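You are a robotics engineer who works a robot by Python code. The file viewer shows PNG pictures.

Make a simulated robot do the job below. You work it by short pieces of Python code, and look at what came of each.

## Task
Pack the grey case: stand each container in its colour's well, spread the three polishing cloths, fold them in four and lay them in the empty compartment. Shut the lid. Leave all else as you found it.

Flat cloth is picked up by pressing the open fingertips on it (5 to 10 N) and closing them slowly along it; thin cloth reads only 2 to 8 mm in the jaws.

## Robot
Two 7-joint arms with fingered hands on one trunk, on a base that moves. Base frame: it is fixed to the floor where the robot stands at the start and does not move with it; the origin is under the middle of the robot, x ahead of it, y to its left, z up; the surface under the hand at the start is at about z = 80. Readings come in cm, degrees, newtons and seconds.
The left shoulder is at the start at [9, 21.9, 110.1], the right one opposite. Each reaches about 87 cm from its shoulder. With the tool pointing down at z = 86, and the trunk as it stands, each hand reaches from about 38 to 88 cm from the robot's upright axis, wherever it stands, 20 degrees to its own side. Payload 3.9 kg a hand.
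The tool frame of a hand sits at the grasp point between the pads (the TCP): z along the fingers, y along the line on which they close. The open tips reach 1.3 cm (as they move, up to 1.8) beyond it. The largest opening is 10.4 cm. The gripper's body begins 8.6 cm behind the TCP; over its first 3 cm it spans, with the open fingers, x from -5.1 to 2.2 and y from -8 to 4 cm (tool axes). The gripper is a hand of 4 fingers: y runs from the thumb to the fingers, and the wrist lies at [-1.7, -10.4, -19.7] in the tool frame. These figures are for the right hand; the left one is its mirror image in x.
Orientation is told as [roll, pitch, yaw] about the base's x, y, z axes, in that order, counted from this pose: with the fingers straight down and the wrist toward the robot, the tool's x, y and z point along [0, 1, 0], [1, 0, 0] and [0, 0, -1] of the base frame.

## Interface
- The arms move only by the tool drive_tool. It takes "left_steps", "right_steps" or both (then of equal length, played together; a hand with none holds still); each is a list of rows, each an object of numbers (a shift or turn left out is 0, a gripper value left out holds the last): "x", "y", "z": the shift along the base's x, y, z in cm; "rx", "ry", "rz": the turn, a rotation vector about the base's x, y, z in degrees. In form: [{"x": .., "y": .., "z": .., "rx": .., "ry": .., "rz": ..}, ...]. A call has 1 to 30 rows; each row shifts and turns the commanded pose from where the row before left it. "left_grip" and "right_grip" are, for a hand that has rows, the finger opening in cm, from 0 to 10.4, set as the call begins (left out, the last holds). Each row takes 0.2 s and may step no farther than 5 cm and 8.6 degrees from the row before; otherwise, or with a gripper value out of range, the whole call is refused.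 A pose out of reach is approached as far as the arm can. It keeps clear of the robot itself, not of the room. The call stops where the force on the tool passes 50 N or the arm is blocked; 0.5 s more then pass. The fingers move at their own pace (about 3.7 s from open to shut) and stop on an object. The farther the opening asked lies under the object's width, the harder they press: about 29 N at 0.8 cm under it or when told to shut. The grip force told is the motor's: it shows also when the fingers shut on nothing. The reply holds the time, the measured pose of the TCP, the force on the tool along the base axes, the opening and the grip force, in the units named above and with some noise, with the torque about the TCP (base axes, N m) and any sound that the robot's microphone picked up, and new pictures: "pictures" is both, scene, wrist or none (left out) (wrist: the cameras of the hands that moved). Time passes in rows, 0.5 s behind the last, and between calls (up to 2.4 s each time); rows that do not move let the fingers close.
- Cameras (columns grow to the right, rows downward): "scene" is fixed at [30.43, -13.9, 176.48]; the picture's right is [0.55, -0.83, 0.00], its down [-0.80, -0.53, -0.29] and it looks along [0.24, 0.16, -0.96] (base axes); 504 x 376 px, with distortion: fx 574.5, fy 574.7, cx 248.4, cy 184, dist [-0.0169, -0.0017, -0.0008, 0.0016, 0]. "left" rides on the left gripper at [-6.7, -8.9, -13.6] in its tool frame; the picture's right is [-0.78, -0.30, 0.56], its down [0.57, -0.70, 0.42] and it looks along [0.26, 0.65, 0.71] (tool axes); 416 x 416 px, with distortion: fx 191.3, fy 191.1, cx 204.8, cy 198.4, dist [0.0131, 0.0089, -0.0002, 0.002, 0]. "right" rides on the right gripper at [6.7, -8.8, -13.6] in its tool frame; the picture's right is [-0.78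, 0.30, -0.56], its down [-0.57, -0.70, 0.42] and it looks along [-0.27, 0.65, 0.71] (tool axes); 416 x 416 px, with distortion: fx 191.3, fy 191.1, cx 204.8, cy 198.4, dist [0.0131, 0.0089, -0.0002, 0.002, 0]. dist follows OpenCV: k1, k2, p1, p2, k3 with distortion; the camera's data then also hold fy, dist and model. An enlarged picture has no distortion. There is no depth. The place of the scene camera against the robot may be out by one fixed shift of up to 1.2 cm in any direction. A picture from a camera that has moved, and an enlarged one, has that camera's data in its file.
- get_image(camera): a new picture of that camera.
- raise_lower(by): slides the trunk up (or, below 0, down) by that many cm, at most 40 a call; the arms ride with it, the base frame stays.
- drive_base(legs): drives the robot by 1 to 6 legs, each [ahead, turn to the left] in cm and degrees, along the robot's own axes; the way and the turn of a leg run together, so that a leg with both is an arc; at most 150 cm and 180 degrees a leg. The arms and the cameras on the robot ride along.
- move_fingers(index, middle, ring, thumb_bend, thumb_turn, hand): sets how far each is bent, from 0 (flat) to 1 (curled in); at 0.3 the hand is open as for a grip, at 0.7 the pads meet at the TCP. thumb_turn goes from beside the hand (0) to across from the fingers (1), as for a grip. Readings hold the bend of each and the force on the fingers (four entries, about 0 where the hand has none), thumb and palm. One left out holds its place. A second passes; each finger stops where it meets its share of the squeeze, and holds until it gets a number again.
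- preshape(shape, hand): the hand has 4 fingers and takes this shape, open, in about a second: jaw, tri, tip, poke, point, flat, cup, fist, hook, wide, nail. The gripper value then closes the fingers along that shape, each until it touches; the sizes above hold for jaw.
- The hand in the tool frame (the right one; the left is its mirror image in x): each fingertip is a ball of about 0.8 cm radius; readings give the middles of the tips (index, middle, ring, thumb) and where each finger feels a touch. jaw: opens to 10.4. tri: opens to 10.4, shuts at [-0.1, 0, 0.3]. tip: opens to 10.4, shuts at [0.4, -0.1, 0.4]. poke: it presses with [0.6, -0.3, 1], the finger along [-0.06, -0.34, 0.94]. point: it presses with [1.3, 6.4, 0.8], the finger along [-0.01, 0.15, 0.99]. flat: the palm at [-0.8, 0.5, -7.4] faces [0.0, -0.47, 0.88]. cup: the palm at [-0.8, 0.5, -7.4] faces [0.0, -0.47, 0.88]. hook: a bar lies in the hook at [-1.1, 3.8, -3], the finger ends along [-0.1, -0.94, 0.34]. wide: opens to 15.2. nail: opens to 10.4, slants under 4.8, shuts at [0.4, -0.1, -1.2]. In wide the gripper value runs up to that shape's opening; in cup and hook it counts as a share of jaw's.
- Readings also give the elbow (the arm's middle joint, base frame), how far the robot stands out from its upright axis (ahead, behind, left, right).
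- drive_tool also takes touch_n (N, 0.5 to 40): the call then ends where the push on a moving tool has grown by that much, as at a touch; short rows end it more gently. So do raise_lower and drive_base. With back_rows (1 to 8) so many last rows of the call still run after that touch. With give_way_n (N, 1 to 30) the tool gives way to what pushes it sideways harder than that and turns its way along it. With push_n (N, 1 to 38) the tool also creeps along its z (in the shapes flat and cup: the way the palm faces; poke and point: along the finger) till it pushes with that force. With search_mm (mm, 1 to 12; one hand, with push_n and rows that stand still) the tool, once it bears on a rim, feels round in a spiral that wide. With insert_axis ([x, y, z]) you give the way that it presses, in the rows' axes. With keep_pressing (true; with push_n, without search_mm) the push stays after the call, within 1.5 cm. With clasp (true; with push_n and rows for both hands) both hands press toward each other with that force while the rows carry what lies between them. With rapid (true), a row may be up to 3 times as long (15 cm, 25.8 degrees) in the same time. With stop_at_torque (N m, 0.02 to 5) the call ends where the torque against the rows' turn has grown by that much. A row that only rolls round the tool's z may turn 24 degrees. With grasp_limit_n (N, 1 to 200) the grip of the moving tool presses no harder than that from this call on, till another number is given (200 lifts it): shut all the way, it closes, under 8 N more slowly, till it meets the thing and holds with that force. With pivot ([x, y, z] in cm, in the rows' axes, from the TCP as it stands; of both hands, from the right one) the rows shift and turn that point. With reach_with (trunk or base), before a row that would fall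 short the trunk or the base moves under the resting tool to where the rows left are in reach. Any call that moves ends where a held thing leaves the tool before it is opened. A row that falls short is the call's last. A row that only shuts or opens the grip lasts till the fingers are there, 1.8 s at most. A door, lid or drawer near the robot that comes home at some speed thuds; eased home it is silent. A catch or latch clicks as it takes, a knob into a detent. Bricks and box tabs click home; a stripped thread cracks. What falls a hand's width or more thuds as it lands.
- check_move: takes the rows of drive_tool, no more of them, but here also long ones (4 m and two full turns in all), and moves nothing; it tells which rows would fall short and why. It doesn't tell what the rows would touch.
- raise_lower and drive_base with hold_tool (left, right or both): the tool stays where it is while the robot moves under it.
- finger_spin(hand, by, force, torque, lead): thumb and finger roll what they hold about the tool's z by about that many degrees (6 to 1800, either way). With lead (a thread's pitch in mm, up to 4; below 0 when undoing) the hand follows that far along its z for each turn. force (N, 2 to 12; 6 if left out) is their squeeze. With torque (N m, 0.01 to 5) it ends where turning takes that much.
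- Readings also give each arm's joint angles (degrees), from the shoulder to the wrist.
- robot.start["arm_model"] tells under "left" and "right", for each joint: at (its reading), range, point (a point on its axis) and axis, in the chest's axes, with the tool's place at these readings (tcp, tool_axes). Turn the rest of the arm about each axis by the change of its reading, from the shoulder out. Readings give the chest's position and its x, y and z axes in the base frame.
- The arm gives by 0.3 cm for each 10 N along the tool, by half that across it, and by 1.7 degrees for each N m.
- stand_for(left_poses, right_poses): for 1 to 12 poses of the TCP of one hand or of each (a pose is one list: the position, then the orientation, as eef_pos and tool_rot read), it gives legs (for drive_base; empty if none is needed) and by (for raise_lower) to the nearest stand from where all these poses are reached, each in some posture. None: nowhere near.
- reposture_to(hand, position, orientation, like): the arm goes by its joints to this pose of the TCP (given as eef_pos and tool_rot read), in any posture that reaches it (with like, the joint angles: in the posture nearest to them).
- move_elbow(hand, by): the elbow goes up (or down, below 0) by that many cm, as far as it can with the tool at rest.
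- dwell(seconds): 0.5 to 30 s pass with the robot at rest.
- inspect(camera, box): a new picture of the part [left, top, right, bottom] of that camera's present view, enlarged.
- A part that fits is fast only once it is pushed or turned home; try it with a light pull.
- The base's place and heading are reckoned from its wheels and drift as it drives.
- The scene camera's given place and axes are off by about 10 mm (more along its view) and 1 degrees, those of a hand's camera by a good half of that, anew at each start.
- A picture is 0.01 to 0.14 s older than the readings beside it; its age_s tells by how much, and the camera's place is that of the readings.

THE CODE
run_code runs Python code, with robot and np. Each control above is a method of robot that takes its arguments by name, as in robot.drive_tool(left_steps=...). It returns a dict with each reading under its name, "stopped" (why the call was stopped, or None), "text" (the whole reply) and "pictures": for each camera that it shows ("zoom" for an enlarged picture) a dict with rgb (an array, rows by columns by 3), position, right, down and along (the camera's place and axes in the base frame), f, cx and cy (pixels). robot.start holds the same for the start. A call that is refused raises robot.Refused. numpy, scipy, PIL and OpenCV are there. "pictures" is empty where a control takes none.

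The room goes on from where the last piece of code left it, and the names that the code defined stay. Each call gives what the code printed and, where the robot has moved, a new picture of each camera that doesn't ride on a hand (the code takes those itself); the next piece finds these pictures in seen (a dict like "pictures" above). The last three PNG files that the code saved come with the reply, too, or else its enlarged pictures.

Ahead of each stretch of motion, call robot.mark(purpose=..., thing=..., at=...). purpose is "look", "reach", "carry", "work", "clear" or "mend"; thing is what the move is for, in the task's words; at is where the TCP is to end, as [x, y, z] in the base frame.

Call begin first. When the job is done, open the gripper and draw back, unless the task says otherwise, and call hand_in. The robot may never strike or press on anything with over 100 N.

Request:
begin()

```text
The code runs in /workdir/runs/start0.
time: 0.0
left_eef_pos: [58.77, 13.98, 109.43]
left_tool_rot: [-0.3, 0.1, -0.3]
left_ft_force: [0.0, 0.0, 0.0]
left_wrist_torque: [0.0, 0.0, 0.0]
left_width: 10.37
left_finger_force: 0.1
left_shape: jaw
left_bend: [0.3, 0.3, 0.3, 0.3, 0.98]
left_finger forces: [0.0, 0.1, 0.0, 0.0, 0.0, 0.1]
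left_fingertips: [[-1.16, 5.94, 0.3], [1.09, 5.96, 0.37], [3.44, 6.0, 0.07], [0.06, -5.94, 0.11]]
left_joint angles: [74.2, 61.9, -40.9, 114.1, 68.0, -96.7, 60.7]
left_elbow: [30.69, 41.1, 111.99]
right_eef_pos: [54.0, -31.84, 106.88]
right_tool_rot: [0.2, -0.4, -0.2]
right_ft_force: [0.0, 0.0, 0.0]
right_wrist_torque: [0.0, 0.0, 0.0]
right_width: 10.37
right_finger_force: 0.1
right_shape: jaw
right_bend: [0.3, 0.3, 0.3, 0.3, 0.98]
right_finger forces: [0.0, 0.0, 0.1, 0.0, 0.0, 0.0]
right_fingertips: [[1.27, 5.85, 0.28], [-1.11, 6.01, 0.4], [-3.46, 5.9, -0.03], [-0.01, -6.01, 0.13]]
right_joint angles: [39.9, 86.3, -7.8, 101.0, -98.4, 85.0, -156.9]
right_elbow: [17.41, -49.71, 111.0]
trunk travel left (down, up): [-53.9, 40.1]
robot x, y, heading: [-0.23, 0.2, 0.1]
stands out: [67.0, 24.0, 48.0, 56.0]
chest position: [0.02, -0.01, 108.64]
chest axes: [[1.0, 0.0, -0.0004], [0.0, 1.0, 0.0001], [0.0004, -0.0001, 1.0]]
at 0 s; pictures: scene
```

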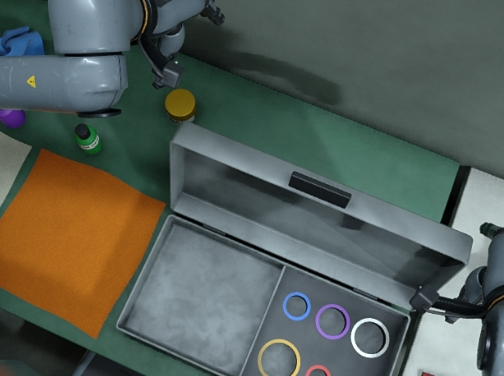

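```python
from PIL import Image
import json
print(robot.start.keys())
print(robot.start['arm_model'])
def save(p,name,scale=2):
    im=Image.fromarray(np.asarray(p['rgb']).astype('uint8'))
    im=im.resize((im.width*scale,im.height*scale),Image.LANCZOS)
    im.save(name)
P={}
for c in ['scene','left','right']:
    r=robot.get_image(camera=c)
    p=r['pictures'][c]
    P[c]=p
    print(c,{k:v for k,v in p.items() if k!='rgb'})
    save(p,c+'.png',2)
```

```text
dict_keys(['stopped', 'text', 'time', 'left_eef_pos', 'left_tool_rot', 'left_ft_force', 'left_wrist_torque', 'left_width', 'left_finger_force', 'left_shape', 'left_bend', 'left_finger forces', 'left_fingertips', 'left_joint angles', 'left_elbow', 'right_eef_pos', 'right_tool_rot', 'right_ft_force', 'right_wrist_torque', 'right_width', 'right_finger_force', 'right_shape', 'right_bend', 'right_finger forces', 'right_fingertips', 'right_joint angles', 'right_elbow', 'trunk travel left (down, up)', 'robot x, y, heading', 'stands out', 'chest position', 'chest axes', 'pictures', 'arm_model'])
{'left': {'at': [74.2, 61.93, -40.9, 114.11, 68.03, -96.7, 60.7], 'range': [[-66.0, 170.0], [-23.0, 147.0], [-147.0, 147.0], [2.0, 144.0], [-164.0, 164.0], [-115.0, 115.0], [-172.0, 172.0]], 'point': [[6.95, 15.36, 0.01], [8.93, 21.87, 1.44], [14.86, 28.2, 1.64], [30.63, 41.12, 3.42], [36.69, 32.9, 8.27], [48.26, 15.84, 20.52], [51.57, 15.8, 16.13]], 'axis': [[0.0001, -0.9554, -0.2955], [0.2719, -0.2843, 0.9194], [-0.6834, -0.7297, -0.0235], [0.334, -0.2839, -0.8988], [-0.3134, 0.8659, -0.3899], [-0.6995, -0.4882, -0.5219], [-0.6013, 0.0074, 0.799]], 'slides': [False, False, False, False, False, False, False], 'tcp': [58.68, 14.0, 0.87], 'tool_axes': [[0.0055, 1.0, -0.0051], [1.0, -0.0055, -0.0006], [-0.0006, -0.0051, -1.0]]}, 'right':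 {'at': [39.94, 86.3, -7.84, 100.99, -98.44, 84.98, -156.91], 'range': [[-66.0, 170.0], [-23.0, 147.0], [-147.0, 147.0], [2.0, 144.0], [-164.0, 164.0], [-115.0, 115.0], [-172.0, 172.0]], 'point': [[6.95, -15.35, 0.01], [8.27, -22.16, 0.47], [10.26, -30.6, 0.6], [17.4, -49.69, 2.39], [27.08, -48.2, 8.05], [43.3, -33.55, 17.91], [46.64, -33.55, 13.54]], 'axis': [[-0.0001, -0.9553, 0.2956], [-0.7665, -0.1897, -0.6136], [0.2289, -0.9733, 0.015], [-0.4899, -0.1019, 0.8658], [0.7821, 0.3873, 0.4882], [-0.309, 0.9214, -0.2359], [0.6075, 0.0004, -0.7943]], 'slides': [False, False, False, False, False, False, False], 'tcp': [53.89, -31.85, -1.67], 'tool_axes': [[0.0028, 1.0, 0.0026], [1.0, -0.0028, 0.0071], [0.0071, 0.0026, -1.0]]}}
scene {'position': array([ 30.43, -13.9 , 176.48]), 'right': array([ 0.5508, -0.8347,  0.    ]), 'down': array([-0.7985, -0.5269, -0.2913]), 'along': array([ 0.2431,  0.1604, -0.9566]), 'f': 574.5, 'cx': 248.4, 'cy': 184.0, 'fy': 574.7, 'dist': array([-0.0169, -0.0017, -0.0008,  0.0016,  0.    ]), 'model': 'radial', 'age_s': 0.049}
left {'position': array([ 49.84,   7.42, 123.19]), 'right': array([-0.3009, -0.7774, -0.5524]), 'down': array([-0.6992,  0.5738, -0.4265]), 'along': array([ 0.6485,  0.2579, -0.7162]), 'f': 191.3, 'cx': 204.8, 'cy': 198.4, 'fy': 191.1, 'dist': array([ 0.0131,  0.0089, -0.0002,  0.002 ,  0.    ]), 'model': 'radial', 'age_s': 0.031}
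right {'position': array([ 45.08, -25.16, 120.44]), 'right': array([ 0.2908, -0.7777,  0.5573]), 'down': array([-0.6999, -0.5701, -0.4304]), 'along': array([ 0.6524, -0.265 , -0.7101]), 'f': 191.3, 'cx': 204.8, 'cy': 198.4, 'fy': 191.1, 'dist': array([ 0.0131,  0.0089, -0.0002,  0.002 ,  0.    ]), 'model': 'radial', 'age_s': 0.036}
at 0 s; pictures: scene.png, left.png, right.png
```

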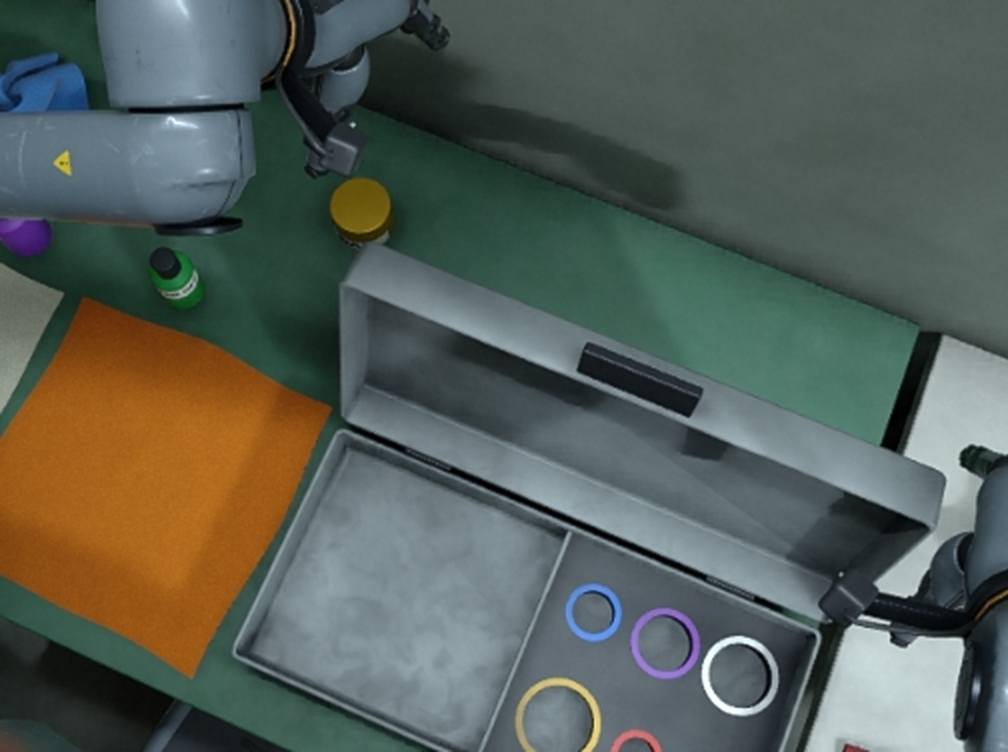

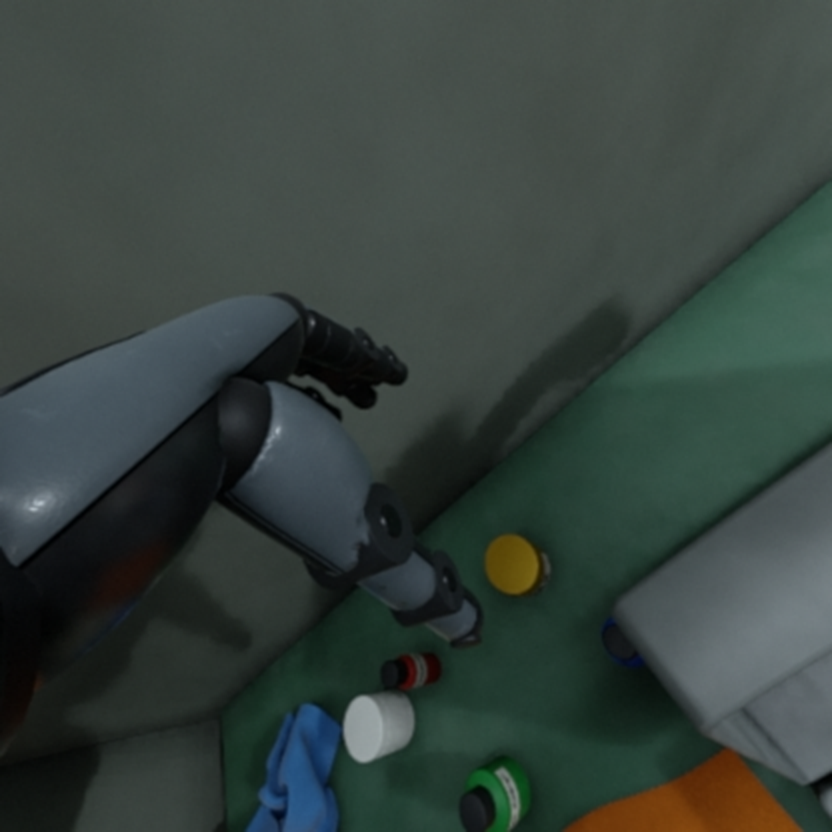

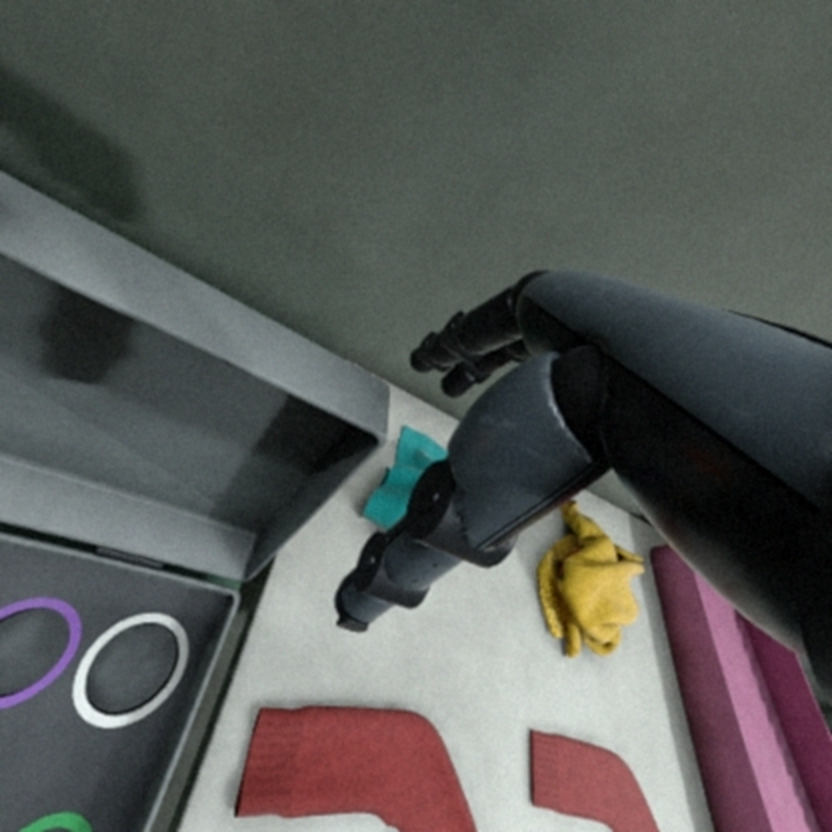

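```python
import cv2
from scipy.spatial.transform import Rotation as Rot
def Kd(p):
    K=np.array([[p['f'],0,p['cx']],[0,p.get('fy',p['f']),p['cy']],[0,0,1.]])
    d=np.array(p['dist'],float) if 'dist' in p and p['dist'] is not None else np.zeros(5)
    return K,d
def Rc(p): return np.array([p['right'],p['down'],p['along']],float)
def proj(p,X):
    X=np.atleast_2d(np.array(X,float))
    Xc=(X-np.array(p['position']))@Rc(p).T
    K,d=Kd(p)
    z=np.where(Xc[:,2]>1e-3,Xc[:,2],np.nan)
    x=Xc[:,0]/z;y=Xc[:,1]/z
    r2=x*x+y*y
    k=1+d[0]*r2+d[1]*r2*r2+d[4]*r2**3
    xd=x*k+2*d[2]*x*y+d[3]*(r2+2*x*x)
    yd=y*k+d[2]*(r2+2*y*y)+2*d[3]*x*y
    return np.stack([K[0,0]*xd+K[0,2],K[1,1]*yd+K[1,2]],1)
def ray(p,uv):
    uv=np.atleast_2d(np.array(uv,float))
    K,d=Kd(p)
    n=cv2.undistortPoints(uv.reshape(-1,1,2),K,d).reshape(-1,2)
    v=np.c_[n,np.ones(len(n))]@Rc(p)
    return v/np.linalg.norm(v,axis=1,keepdims=True)
def back(p,uv,z):
    v=ray(p,uv);o=np.array(p['position'])
    t=(z-o[2])/v[:,2]
    return o+v*t[:,None]
def tri(obs):
    A=np.zeros((3,3));b=np.zeros(3)
    for p,uv in obs:
        v=ray(p,uv)[0];o=np.array(p['position'])
        M=np.eye(3)-np.outer(v,v);A+=M;b+=M@o
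    X=np.linalg.solve(A,b)
    res=[np.linalg.norm(np.cross(X-np.array(p['position']),ray(p,uv)[0])) for p,uv in obs]
    return X,res
from PIL import ImageDraw
def ortho(p,z,xr,yr,s=8,grid=10,name=None):
    # up = +x, left = +y
    xs=np.arange(xr[1],xr[0],-1/s); ys=np.arange(yr[1],yr[0],-1/s)
    YY,XX=np.meshgrid(ys,xs)
    uv=proj(p,np.c_[XX.ravel(),YY.ravel(),np.full(XX.size,z)])
    uv=np.nan_to_num(uv,nan=-100).clip(-1000,5000)
    im=cv2.remap(np.asarray(p['rgb']).astype('uint8'),uv[:,0].reshape(XX.shape).astype('f4'),uv[:,1].reshape(XX.shape).astype('f4'),cv2.INTER_CUBIC)
    raw=im.copy()
    I=Image.fromarray(im);D=ImageDraw.Draw(I,'RGBA')
    if grid:
        for x in np.arange(np.ceil(xr[0]/grid)*grid,xr[1]+1e-6,grid):
            r=(xr[1]-x)*s;D.line([(0,r),(I.width,r)],fill=(255,255,255,70));D.text((2,r+1),'%g'%x,fill=(255,255,0,255))
        for y in np.arange(np.ceil(yr[0]/grid)*grid,yr[1]+1e-6,grid):
            c=(yr[1]-y)*s;D.line([(c,0),(c,I.height)],fill=(255,255,255,70));D.text((c+2,2),'%g'%y,fill=(255,255,0,255))
    if name: I.save(name)
    return raw
ortho(P['scene'],80,(10,100),(-60,70),name='o1.png')
ortho(P['left'],80,(10,100),(-30,100),name='o2.png')
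ortho(P['right'],80,(10,100),(-110,20),name='o3.png')
```

```text
at 0 s; pictures: o1.png, o2.png, o3.png
```

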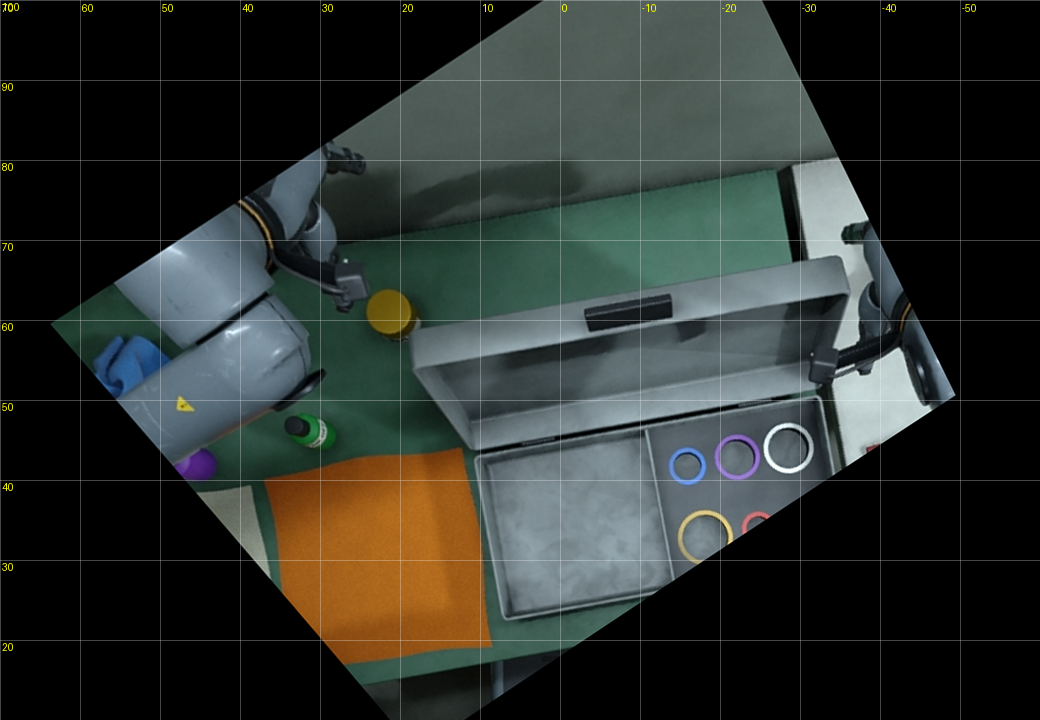

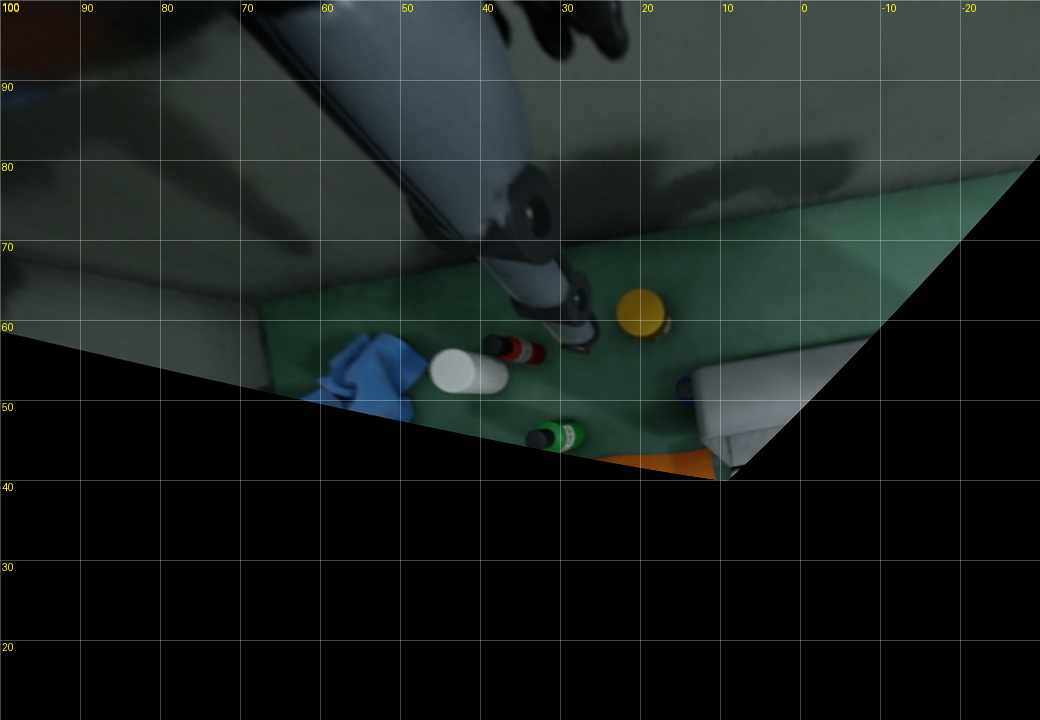

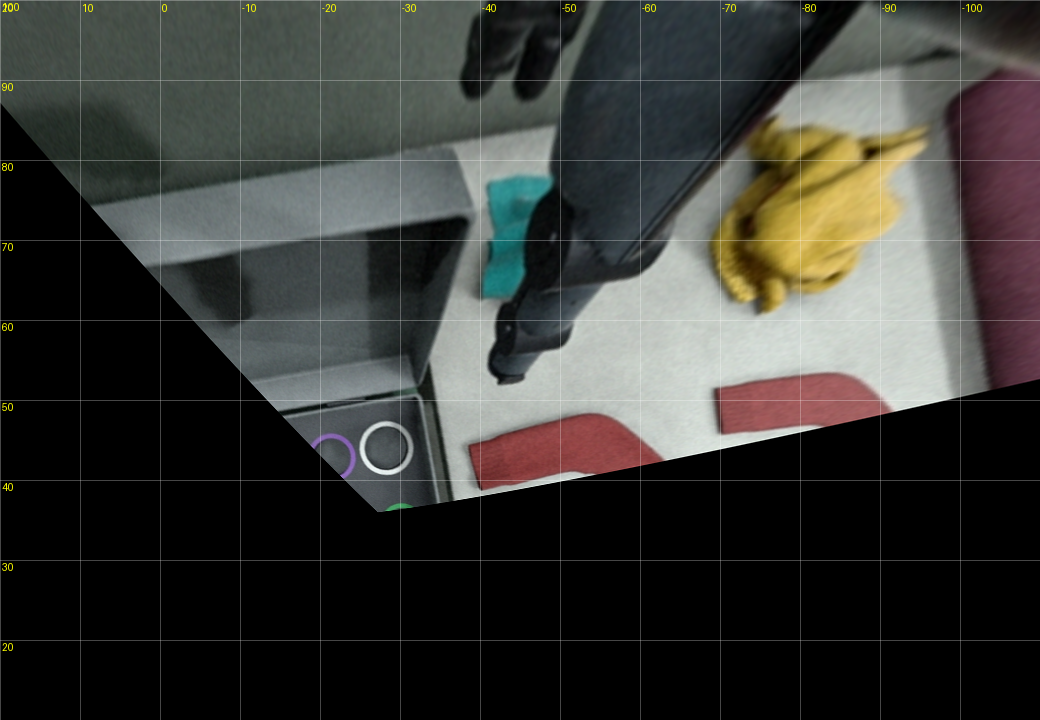

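```python
def zoom(cam,box,name=None):
    r=robot.inspect(camera=cam,box=list(map(int,box)))
    p=r['pictures']['zoom']
    if name: Image.fromarray(np.asarray(p['rgb']).astype('uint8')).save(name)
    return p
z1=zoom('scene',[0,40,200,220],'z1.png')
z2=zoom('left',[216,236,416,416],'z2.png')
z3=zoom('scene',[240,250,440,376],'z3.png')
for z in (z1,z2,z3): print(z['rgb'].shape,{k:v for k,v in z.items() if k!='rgb'})
```

```text
(376, 504, 3) {'position': array([ 30.43, -13.9 , 176.48]), 'right': array([ 0.5508, -0.8347,  0.    ]), 'down': array([-0.7985, -0.5269, -0.2913]), 'along': array([ 0.2431,  0.1604, -0.9566]), 'f': 1196.0, 'cx': 541.3, 'cy': 300.9, 'age_s': 0.049}
(416, 416, 3) {'position': array([ 49.84,   7.42, 123.19]), 'right': array([-0.3009, -0.7774, -0.5524]), 'down': array([-0.6992,  0.5738, -0.4265]), 'along': array([ 0.6485,  0.2579, -0.7162]), 'f': 410.7, 'cx': -22.6, 'cy': -40.3, 'age_s': 0.031}
(376, 504, 3) {'position': array([ 30.43, -13.9 , 176.48]), 'right': array([ 0.5508, -0.8347,  0.    ]), 'down': array([-0.7985, -0.5269, -0.2913]), 'along': array([ 0.2431,  0.1604, -0.9566]), 'f': 1443.1, 'cx': 21.4, 'cy': -111.6, 'age_s': 0.049}
at 0 s; pictures: z1.png, z2.png, z3.png
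```

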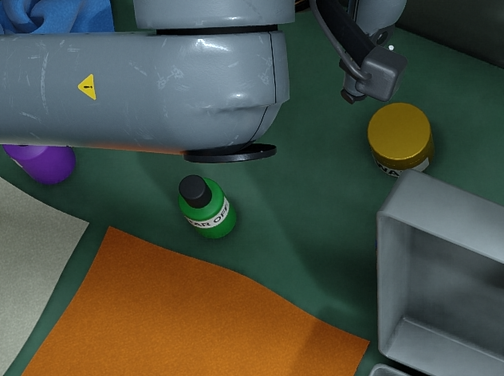

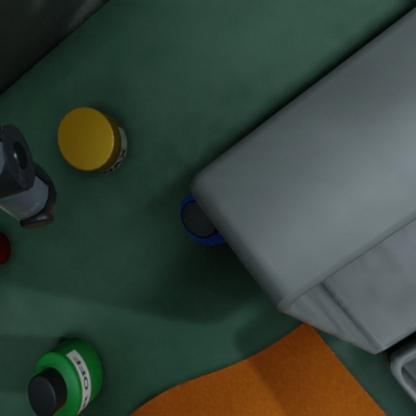

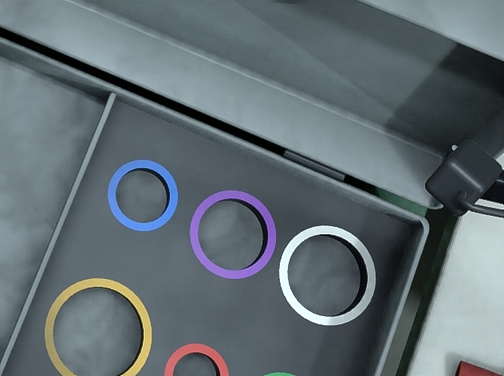

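```python
print('orange corner',tri([(z1,(369,342)),(z2,(303,323))]))
print('yellow top',tri([(z1,(399.5,133.5)),(z2,(86,138))]))
print('green cap',tri([(z1,(191.5,188)),(z2,(41,395))]))
print('lid corner',tri([(z1,(411,170)),(z2,(193,183))]))
print('lid corner2',tri([(z1,(379,213)),(z2,(280,308))]))
z4=zoom('right',[0,260,156,416],'z4.png')
z5=zoom('right',[80,140,280,340],'z5.png')
z6=zoom('scene',[330,200,504,376],'z6.png')
```

```text
orange corner (array([43.98813918, 11.72665292, 81.27771861]), [np.float64(0.26352297730022456), np.float64(0.26352297730021657)])
yellow top (array([57.57916996, 16.76959507, 91.51670366]), [np.float64(0.3695397089919302), np.float64(0.369539708991923)])
green cap (array([45.73069951, 30.28918869, 85.36802505]), [np.float64(0.33943380058392103), np.float64(0.3394338005839306)])
lid corner (array([ 51.37013354,   9.85498854, 105.15518453]), [np.float64(0.1103948094920417), np.float64(0.11039480949202234)])
lid corner2 (array([ 47.75569117,   9.63421754, 105.50297258]), [np.float64(0.1962443696504939), np.float64(0.19624436965048447)])
at 0 s; pictures: z4.png, z5.png, z6.png
```

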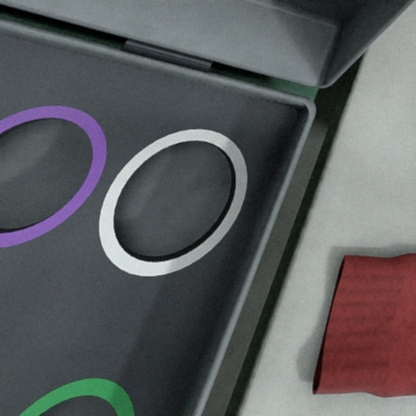

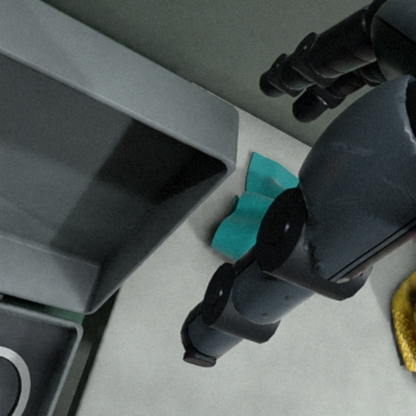

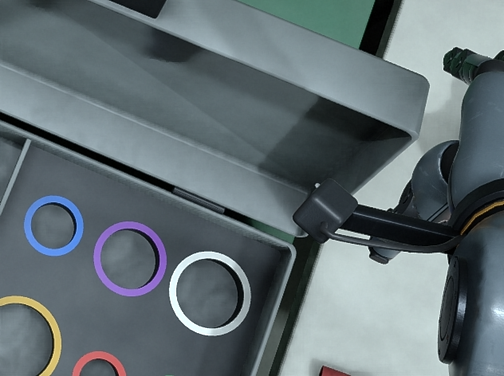

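```python
AM=robot.start['arm_model']
R0=np.array([[0,1,0],[1,0,0],[0,0,-1.]]).T
def rpy2R(rpy): return Rot.from_euler('xyz',rpy,degrees=True).as_matrix()@R0
def R2rpy(R): return Rot.from_matrix(R@R0.T).as_euler('xyz',degrees=True)
def rod(a,t):
    K=np.array([[0,-a[2],a[1]],[a[2],0,-a[0]],[-a[1],a[0],0]])
    return np.eye(3)+np.sin(t)*K+(1-np.cos(t))*K@K
def fk(h,q):
    m=AM[h];R=np.eye(3);t=np.zeros(3);pts=[];axs=[]
    for i in range(7):
        a=np.array(m['axis'][i]);a=a/np.linalg.norm(a);p=np.array(m['point'][i])
        pts.append(R@p+t);axs.append(R@a)
        Ri=rod(a,np.radians(q[i]-m['at'][i]))
        t=R@(p-Ri@p)+t;R=R@Ri
    return R@np.array(m['tcp'])+t, R@np.array(m['tool_axes']).T, np.array(pts),np.array(axs)
def ik(h,pos,R,q0,it=60):
    q=np.array(q0,float);rg=np.array(AM[h]['range']);lo=rg[:,0]+3;hi=rg[:,1]-3
    for k in range(it):
        p,Rk,pts,axs=fk(h,q)
        e=np.r_[pos-p,30*Rot.from_matrix(R@Rk.T).as_rotvec()]
        if np.linalg.norm(e)<0.03: break
        J=np.r_[np.cross(axs,p-pts).T,30*axs.T]
        n=np.linalg.norm(e)
        if n>10: e=e*10/n
        free=np.ones(7,bool)
        for _ in range(3):
            Jf=J*free
            dq=np.degrees(Jf.T@np.linalg.solve(Jf@Jf.T+2*np.eye(6),e))
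            bad=((q+dq<lo)|(q+dq>hi))&free&((q<=lo+1e-6)|(q>=hi-1e-6))
            if not bad.any():break
            free&=~bad
        q=np.clip(q+dq,lo,hi)
    p,Rk,pts,axs=fk(h,q)
    err=np.linalg.norm(np.r_[pos-p,30*Rot.from_matrix(R@Rk.T).as_rotvec()])
    return q,err,pts
for h in ['left','right']:
    p,R,pts,axs=fk(h,robot.start[h+'_joint angles']);print(p,R2rpy(R))
# reach map for tool-down at z=80, chest height variations
for h in ['left']:
  for cz in [108.6,120,130,140]:
    print('chest z',cz)
    for x in range(90,15,-10):
        row=''
        for y in range(70,-50,-10):
            q,e,pts=ik(h,np.array([x,y,80-cz]),rpy2R([0,0,0]),AM[h]['at'])
            row+=' #' if e<0.2 else ' .'
        print(x,row)
```

```text
[58.68746461 13.98592315  0.87077441] [-0.29431139  0.01895371 -0.32210278]
[ 53.87027995 -31.84163484  -1.67445877] [ 0.18487997 -0.3742999  -0.15689341]
chest z 108.6
90  . . . . . . . . . . . .
80  . . . . # # # . . . . .
70  . . # # # # # # # . . .
60  . # # # # # # # # # . .
50  # # # # # # # # # # # .
40  # # # # . . # # # # # .
30  # # # . . . . # # # # .
20  # # . . . . . # # # . .
chest z 120
90  . . . . . . . . . . . .
80  . . . . . # . . . . . .
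70  . . # # # # # # # . . .
60  . # # # # # # # # # . .
50  # # # # # # # # # # . .
40  # # # # # # # # # # # .
30  # # # # . . # # # # . .
20  # # # . . . # # # # . .
chest z 130
90  . . . . . . . . . . . .
80  . . . . . . . . . . . .
70  . . . # # # # # . . . .
60  . . # # # # # # # . . .
50  . # # # # # # # # # . .
40  # # # # # # # # # # . .
30  # # # # # # # # # # . .
20  # # # # # # # # # # . .
chest z 140
90  . . . . . . . . . . . .
80  . . . . . . . . . . . .
70  . . . . . . . . . . . .
60  . . . # # # # # . . . .
50  . . # # # # # # # . . .
40  . # # # # # # # # # . .
30  . # # # # # # # # # . .
20  # # # # # # # # # # . .
at 0 s; pictures: none, as the robot has not moved
```

```python
S=dict(robot.start)
def upd(r):
    global S
    for k,v in r.items():
        if k not in('pictures',): S[k]=v
    return r
def snap(cams=('scene','left','right'),tag=None):
    out={}
    for c in cams:
        r=robot.get_image(camera=c); out[c]=r['pictures'][c]
    return out
robot.mark(purpose='reach',thing='containers',at=[58.8,14,124.4])
r=upd(robot.raise_lower(by=15))
print(r['text'])
P1=snap()
for c in P1:
    print(c,P1[c]['position']); save(P1[c],c+'.png')
```

```text
time: 2.7
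left_eef_pos: [58.79, 13.95, 124.35]
left_tool_rot: [-0.3, 0.1, -0.3]
left_ft_force: [-0.1, 0.2, -0.5]
left_wrist_torque: [-0.02, -0.04, -0.02]
left_width: 10.37
left_finger_force: 0.1
left_shape: jaw
left_bend: [0.3, 0.3, 0.3, 0.3, 0.98]
left_finger forces: [0.1, 0.1, 0.1, 0.1, 0.1, 0.1]
left_fingertips: [[-1.16, 5.94, 0.3], [1.09, 5.96, 0.37], [3.44, 6.0, 0.07], [0.06, -5.94, 0.11]]
left_joint angles: [74.3, 62.2, -41.3, 114.2, 68.2, -96.4, 60.9]
left_elbow: [30.6, 41.19, 127.09]
right_eef_pos: [54.03, -31.9, 121.81]
right_tool_rot: [0.1, -0.3, -0.2]
right_ft_force: [-0.1, -0.4, -0.3]
right_wrist_torque: [0.05, -0.03, 0.03]
right_width: 10.37
right_finger_force: 0.1
right_shape: jaw
right_bend: [0.3, 0.3, 0.3, 0.3, 0.98]
right_finger forces: [0.1, 0.1, 0.0, 0.0, 0.1, 0.0]
right_fingertips: [[1.27, 5.85, 0.28], [-1.11, 6.01, 0.4], [-3.51, 5.99, -0.01], [-0.01, -6.01, 0.13]]
right_joint angles: [39.8, 86.3, -7.8, 101.0, -98.5, 84.9, -156.9]
right_elbow: [17.39, -49.7, 126.01]
trunk travel left (down, up): [-68.9, 25.1]
robot x, y, heading: [-0.23, 0.2, 0.1]
stands out: [67.0, 24.0, 49.0, 56.0]
chest position: [0.06, -0.02, 123.67]
chest axes: [[1.0, -0.0001, -0.0006], [0.0001, 1.0, 0.0001], [0.0006, -0.0001, 1.0]]
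scene [ 30.43 -13.9  176.48]
left [ 49.86   7.39 138.1 ]
right [ 45.12 -25.18 135.37]
at 3 s; pictures: scene, scene.png, left.png, right.png
```

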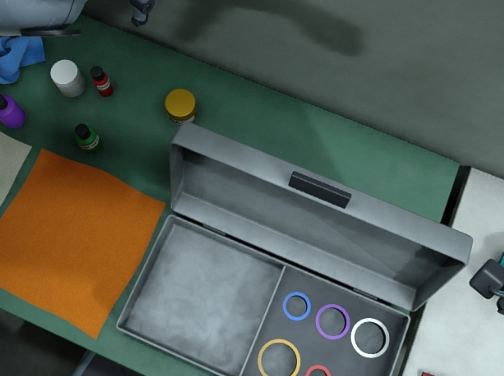

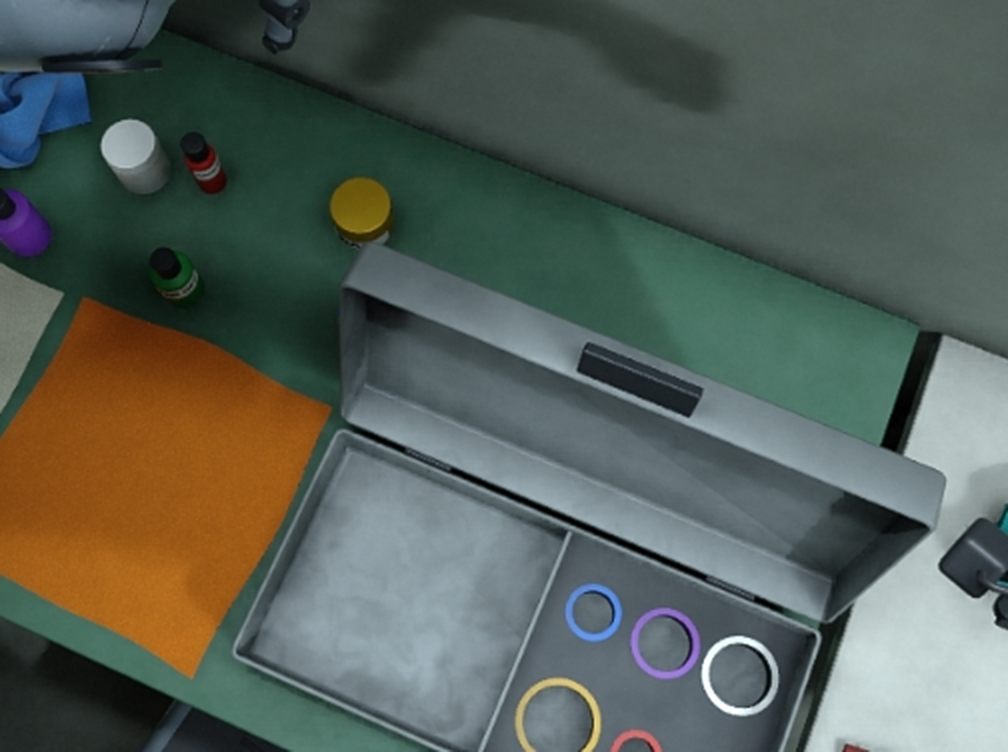

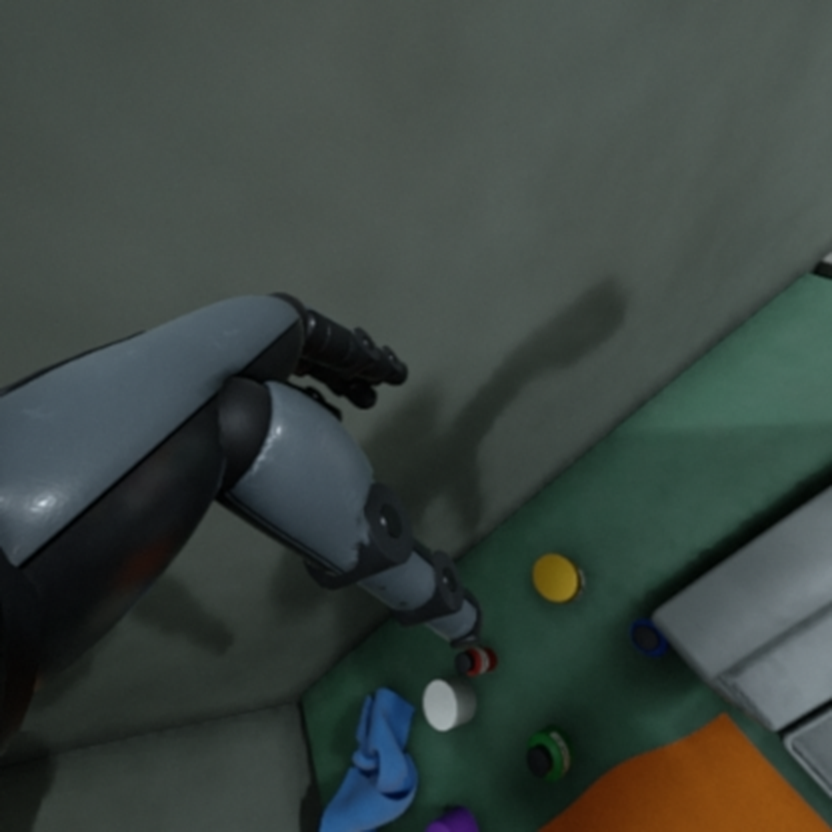

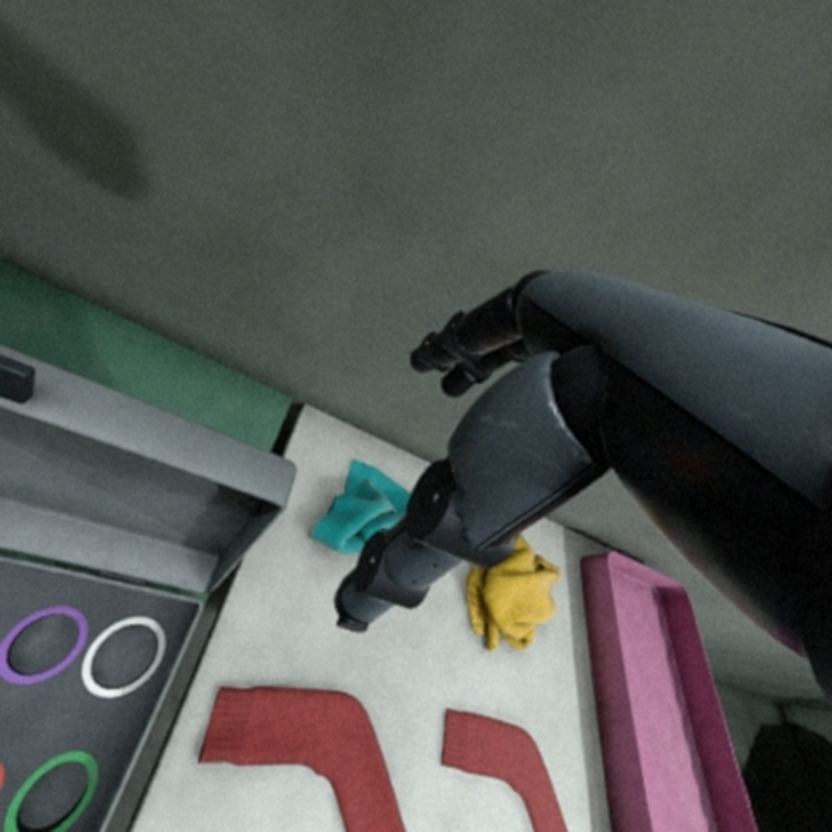

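```python
a1=zoom('scene',[0,30,130,170],'z1.png')
a2=zoom('left',[196,256,356,416],'z2.png')
a3=zoom('right',[0,190,226,416],'z3.png')
```

```text
at 3 s; pictures: z1.png, z2.png, z3.png
```

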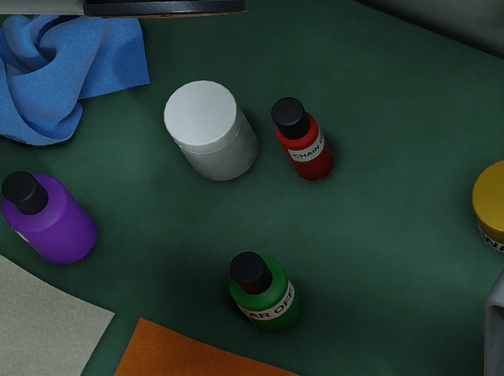

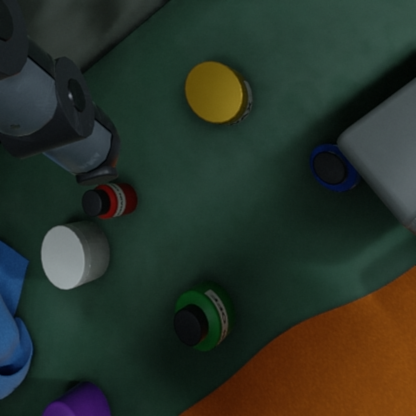

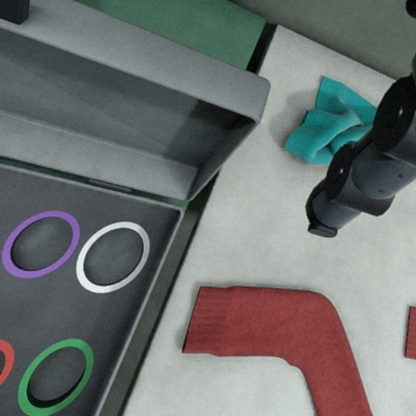

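```python
def show(n,o):
    X,res=tri(o);print(n,np.round(X,2),np.round(res,2));return X
L0,L1,R0p,R1,SC=P['left'],P1['left'],P['right'],P1['right'],P1['scene']
show('orange corner LL',[(z2,(303,323)),(L1,(726/2,714/2))])
show('yellow LL',[(z2,(86,138)),(a2,(214,92))])
show('green LL',[(z2,(41,395)),(a2,(188.5,326))])
show('green L1S',[(a1,(247,267)),(a2,(188.5,326))])
show('white LL',[(L0,(364/2,728/2)),(a2,(62.5,257))])
show('white L1S',[(a1,(201,113)),(a2,(62.5,257))])
show('red LL',[(L0,(389/2,674/2)),(a2,(93,203))])
show('red L1S',[(a1,(288,111)),(a2,(93,203))])
show('white ring RR',[(z4,(173,203)),(a3,(113.5,258))])
show('white ring RS',[(z3,(327.5,275.5)),(a3,(113.5,258))])
show('white ring R0S',[(z3,(327.5,275.5)),(z4,(173,203))])
show('table corner',[(SC,(920/2,325/2)),(L1,(812/2,273/2)),(a3,(265,22))])
show('table corner LR',[(L1,(812/2,273/2)),(a3,(265,22))])
show('table left corner LL',[(L0,(221/2,712/2)),(L1,(301/2,700/2))])
show('blue corner',[(a1,(150,83)),(a2,(28,262))])
show('sock corner RR',[(z4,(344,256)),(a3,(200,287))])
show('lid corner',[(z2,(193,183)),(a2,(337,144))])
```

```text
orange corner LL [44.5  11.04 84.8 ] [0.17 0.17]
yellow LL [59.73 18.66 84.14] [0. 0.]
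green LL [45.93 28.19 88.25] [0.03 0.03]
green L1S [45.7  29.   87.63] [0.53 0.53]
white LL [53.12 39.13 84.92] [0.02 0.02]
white L1S [53.24 40.36 83.79] [0.49 0.49]
red LL [55.56 32.5  88.25] [0.01 0.01]
red L1S [55.53 33.31 87.88] [0.57 0.57]
white ring RR [ 43.93 -27.97  83.95] [0.06 0.06]
white ring RS [ 43.86 -28.24  81.69] [0.15 0.15]
white ring R0S [ 43.77 -28.2   82.09] [0.12 0.12]
table corner [ 76.97 -26.66  83.68] [0.29 0.43 0.4 ]
table corner LR [ 77.02 -26.87  83.45] [0.38 0.38]
table left corner LL [62.08 67.73 79.8 ] [0.21 0.21]
blue corner [54.61 48.72 77.36] [0.51 0.51]
sock corner RR [ 44.41 -37.88  81.98] [0. 0.]
lid corner [ 51.58  10.16 102.72] [0.11 0.11]
at 3 s; pictures: none, as the robot has not moved
```

```python
def pose(h): return np.array(S[h+'_eef_pos'],float), rpy2R(S[h+'_tool_rot'])
def row(dp,dR=None):
    d={'x':float(dp[0]),'y':float(dp[1]),'z':float(dp[2])}
    if dR is not None:
        rv=Rot.from_matrix(dR).as_rotvec(degrees=True); d.update(rx=float(rv[0]),ry=float(rv[1]),rz=float(rv[2]))
    return d
def chk(h,poses,verbose=True):
    p,R=pose(h);rows=[]
    for pp,rpy in poses:
        Rn=rpy2R(rpy) if np.ndim(rpy)==1 else rpy
        rows.append(row(np.array(pp)-p,Rn@R.T));p=np.array(pp,float);R=Rn
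    r=robot.check_move(**{h+'_steps':rows})
    if verbose: print(r['text'])
    return r
cz=123.67
for name,pp in dict(purple=(42,43,87),white=(53,38,85),yellow=(59,18,84),blue=(51,13,86),wb=(41.5,-15.8,88),wp=(42.5,-22,88),ww=(43.8,-28,87),wy=(32.8,-18,86),wr=(33.8,-24.5,88),wg=(35,-30,88)).items():
    for yaw in (10,-10):
        q,e,pts=ik('left',np.array(pp)-[0,0,cz],rpy2R([0,0,yaw]),S['left_joint angles'])
        print(name,yaw,np.round(q),round(e,2),np.round(pts[3]+[0,0,cz]))
chk('left',[((42,43,100),(0,0,10)),((42,43,87),(0,0,10)),((42,43,100),(0,0,10)),((35,10,100),(0,0,0)),((42.5,-22,98),(0,0,0)),((42.5,-22,88),(0,0,0)),((43.8,-28,87),(0,0,0)),((35,-30,88),(0,0,0)),((32.8,-18,86),(0,0,0))])
chk('right',[((42,-56,106),(0,0,55))])
```

```text
purple 10 [-36.  71.   1. 126.  29. -44.  51.] 0.0 [ -2.  49. 116.]
purple -10 [-41. 107.  -9. 108. -33.   2. 125.] 0.02 [  7.  51. 130.]
white 10 [ 14.  82. -48. 112.  27. -42.  73.] 0.0 [ 13.  50. 118.]
white -10 [ 13.  84. -46. 110.  44. -29.  42.] 0.0 [ 12.  51. 119.]
yellow 10 [ 38.  54. -66. 105.  20. -64.  82.] 0.0 [ 25.  42. 111.]
yellow -10 [ 35.  57. -62. 105.  27. -50.  59.] 0.0 [ 23.  44. 111.]
blue 10 [ 37.  56. -72. 121.  14. -76.  92.] 0.0 [ 24.  43. 111.]
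blue -10 [ 32.  60. -66. 122.  17. -61.  71.] 0.0 [ 21.  45. 111.]
wb 10 [ 64.   9. -91. 101.  28. -99. 118.] 0.0 [ 34.  19. 111.]
wb -10 [ 62.  16. -91. 107.  21. -87. 100.] 0.0 [ 34.  22. 111.]
wp 10 [ 69.  -3. -90.  86.  32. -95. 117.] 0.01 [ 33.  13. 112.]
wp -10 [ 67.   4. -91.  93.  26. -84. 101.] 0.0 [ 34.  16. 112.]
ww 10 [ 73. -16. -91.  65.  36. -88. 114.] 0.0 [ 30.   6. 113.]
ww -10 [ 71.  -8. -91.  75.  31. -78.  99.] 0.0 [ 32.  10. 113.]
wy 10 [  62.    1.  -97.  103.   27. -106.  128.] 0.01 [ 32.  15. 109.]
wy -10 [ 61.   8. -99. 109.  19. -94. 111.] 0.01 [ 33.  19. 109.]
wr 10 [  70.  -10.  -94.   89.   35. -102.  127.] 0.0 [ 32.   9. 112.]
wr -10 [ 69.  -3. -95.  97.  28. -92. 111.] 0.02 [ 33.  12. 112.]
wg 10 [ 86. -20. -98.  75.  51. -91. 130.] 0.26 [ 30.   3. 118.]
wg -10 [ 73. -13. -94.  82.  32. -87. 109.] 0.0 [ 31.   8. 113.]
left hand would fall short: row 4, 5, 6, 7, 8, 9 (row 4: joint 2, 4 at its end (1 is at the shoulder); short by 24.6 cm and 7.0 degrees; another posture of the arm reaches the last pose; with reach_with the robot looks for a place from which the rows are in reach)
left fingertips at the last pose, as now bent (base frame): [[38.6, -19.2, 85.8], [38.7, -16.9, 85.7], [38.7, -14.5, 86.1], [26.7, -18.0, 86.0]]
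right hand would fall short: row 1 (row 1: joint 7 at its end (1 is at the shoulder); short by 26.2 cm and 46.0 degrees; another posture of the arm reaches the last pose; with reach_with the robot looks for a place from which the rows are in reach)
right fingertips at the last pose, as now bent (base frame): [[44.3, -50.4, 105.8], [46.2, -51.7, 105.7], [48.2, -53.0, 106.1], [38.5, -60.9, 106.0]]
at 3 s; pictures: scene
```

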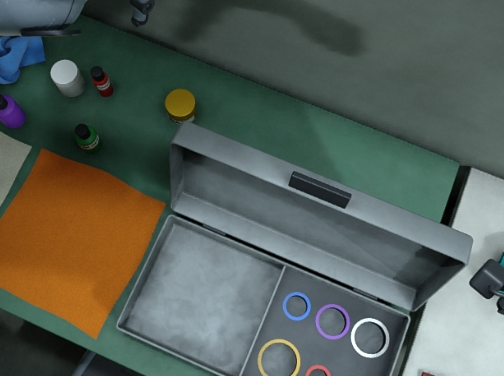

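```python
def Rz(d): return Rot.from_euler('z',d,degrees=True).as_matrix()
def rel(poses,b,dz=0):
    out=[]
    for pp,rpy in poses:
        R=rpy2R(rpy) if np.ndim(rpy)==1 else rpy
        out.append((Rz(-b[2])@(np.array(pp,float)-[b[0],b[1],dz]),Rz(-b[2])@R))
    return out
path=[((42,43,100),(0,0,10)),((42,43,87),(0,0,10)),((42,43,97),(0,0,10)),((37,10,98),(0,0,0)),((42.5,-22,98),(0,0,0)),((42.5,-22,88),(0,0,0)),((43.8,-28,87),(0,0,0)),((35,-30,88),(0,0,0)),((32.8,-18,86),(0,0,0)),((37,10,98),(0,0,0)),((50,25,98),(0,0,0)),((59,18,84),(0,0,0)),((53,38,85),(0,0,10)),((51,13,86),(0,0,-10))]
for b in [(-12,1.5,-15),(-10,1,-10),(-14,1.5,-12)]:
    print(b)
    rp=rel(path,b)
    q=np.array(S['left_joint angles'])
    for pp,R in rp:
        q,e,pts=ik('left',pp-[0,0,cz],R,q)
        print(np.round(pp),np.round(q),round(e,2),np.round(pts[3]+[0,0,cz]))
    chk('left',rp)
```

```text
(-12, 1.5, -15)
[ 41.  54. 100.] [ 26. 134. -71. 127.  43. -15.  86.] 0.0 [  4.  45. 141.]
[41. 54. 87.] [  42.  113. -100.  111.   -2.  -16.  121.] 0.01 [  8.  50. 132.]
[41. 54. 97.] [ 41. 128. -86. 126.  36. -19.  86.] 0.01 [  4.  47. 138.]
[45. 21. 98.] [-63. 133.  41. 141.  39. -57. 115.] 0.4 [ 19.  45. 137.]
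[59. -9. 98.] [-63. 144.  60. 134.  52. -48. 117.] 21.29 [ 23.  40. 138.]
[59. -9. 88.] [-63. 144.  50. 134.  40. -41. 124.] 25.74 [ 23.  41. 138.]
[ 62. -14.  87.] [-63. 144.  51. 134.  41. -39. 125.] 31.09 [ 23.  41. 138.]
[ 54. -18.  88.] [-63. 144.  54. 141.  42. -44. 128.] 30.87 [ 23.  41. 138.]
[48. -7. 86.] [-63. 144.  46. 141.  36. -44. 129.] 22.58 [ 23.  41. 138.]
[45. 21. 98.] [-63. 133.  41. 141.  39. -57. 115.] 0.4 [ 19.  45. 137.]
[54. 39. 98.] [-62. 122.  34. 118.  49. -35.  85.] 0.0 [ 14.  48. 135.]
[64. 34. 84.] [-63. 144.  19. 106.  22. -18. 128.] 11.25 [ 23.  42. 137.]
[53. 52. 85.] [-63. 143.   1.  94. -13.  -9. 169.] 4.6 [ 22.  43. 137.]
[58. 27. 86.] [-63. 144.  17. 104. -27. -10. 169.] 8.15 [ 22.  42. 137.]
every row is in reach
left fingertips at the last pose, as now bent (base frame): [[63.8, 26.8, 85.8], [63.7, 29.1, 85.7], [63.5, 31.4, 86.1], [51.8, 26.9, 86.0]]
(-10, 1, -10)
[ 44.  50. 100.] [ 20. 132. -61. 128.  44. -16.  86.] 0.0 [  6.  46. 141.]
[44. 50. 87.] [ 28. 110. -82. 114.   6. -19. 111.] 0.01 [  9.  50. 131.]
[44. 50. 97.] [ 31. 125. -74. 127.  37. -20.  87.] 0.01 [  6.  48. 138.]
[45. 17. 98.] [  -2.    2.  -24.  136.  -19. -101.   25.] 0.0 [ 9. 22. 95.]
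[ 56. -14.  98.] [ 37. -20. -37.  78. -23. -96.  57.] 0.0 [ 23.   9. 103.]
[ 56. -14.  88.] [ 30. -17. -42.  70. -24. -84.  64.] 0.0 [ 21.  11. 101.]
[ 58. -19.  87.] [ 47. -20. -48.  50. -11. -79.  75.] 0.01 [ 26.   8. 106.]
[ 50. -23.  88.] [ 42. -20. -60.  62. -10. -90.  82.] 0.0 [ 24.   8. 104.]
[ 45. -11.  86.] [ 23.  -1. -63.  93. -16. -96.  77.] 0.0 [20. 18. 98.]
[45. 17. 98.] [   5.   32.  -30.  140.    2. -102.   52.] 0.0 [12. 36. 99.]
[55. 34. 98.] [  8.  40.  -4. 120.  25. -86.  32.] 0.0 [ 14.  40. 102.]
[65. 29. 84.] [ 20.  30. -21.  87.  14. -64.  37.] 0.02 [ 20.  35. 101.]
[56. 47. 85.] [  1.  43.  -3.  97.  25. -61.  32.] 0.0 [ 10.  42. 103.]
[58. 22. 86.] [ 11.  32. -25. 107.  14. -70.  35.] 0.0 [ 15.  36. 100.]
every row is in reach
left fingertips at the last pose, as now bent (base frame): [[63.8, 21.2, 85.8], [63.9, 23.5, 85.7], [63.9, 25.9, 86.1], [51.9, 22.4, 86.0]]
(-14, 1.5, -12)
[ 46.  52. 100.] [ 13. 128. -52. 123.  52. -18.  80.] 0.01 [  7.  46. 140.]
[46. 52. 87.] [ 16. 106. -66. 110.  18. -21. 100.] 0.0 [ 10.  51. 130.]
[46. 52. 97.] [ 20. 122. -61. 121.  44. -21.  83.] 0.01 [  7.  48. 137.]
[48. 19. 98.] [ 14.  49. -32. 137.  17. -96.  66.] 0.0 [ 16.  43. 105.]
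[ 60. -11.  98.] [ 58.   5. -57.  80.  16. -96.  80.] 0.0 [ 33.  18. 109.]
[ 60. -11.  88.] [ 52.   4. -64.  71.  12. -84.  84.] 0.0 [ 31.  18. 107.]
[ 63. -17.  87.] [ 62. -10. -66.  46.  16. -75.  85.] 0.0 [ 31.  10. 110.]
[ 54. -21.  88.] [ 56. -11. -68.  61.  11. -87.  91.] 0.0 [ 29.  11. 108.]
[50. -9. 86.] [ 40.  11. -70.  94.   3. -95.  90.] 0.0 [ 27.  23. 102.]
[48. 19. 98.] [ 18.  57. -37. 138.  22. -92.  72.] 0.0 [ 17.  45. 108.]
[58. 36. 98.] [ 14.  68. -19. 116.  41. -70.  51.] 0.0 [ 15.  48. 113.]
[68. 31. 84.] [ 32.  45. -41.  80.  27. -56.  51.] 0.0 [ 24.  40. 107.]
[58. 50. 85.] [ 10.  67. -27.  91.  37. -48.  51.] 0.0 [ 13.  48. 112.]
[61. 25. 86.] [ 24.  51. -41. 102.  25. -60.  52.] 0.01 [ 20.  43. 107.]
every row is in reach
left fingertips at the last pose, as now bent (base frame): [[67.1, 23.8, 85.8], [67.1, 26.1, 85.7], [67.0, 28.5, 86.1], [55.1, 24.6, 86.0]]
at 3 s; pictures: scene
```

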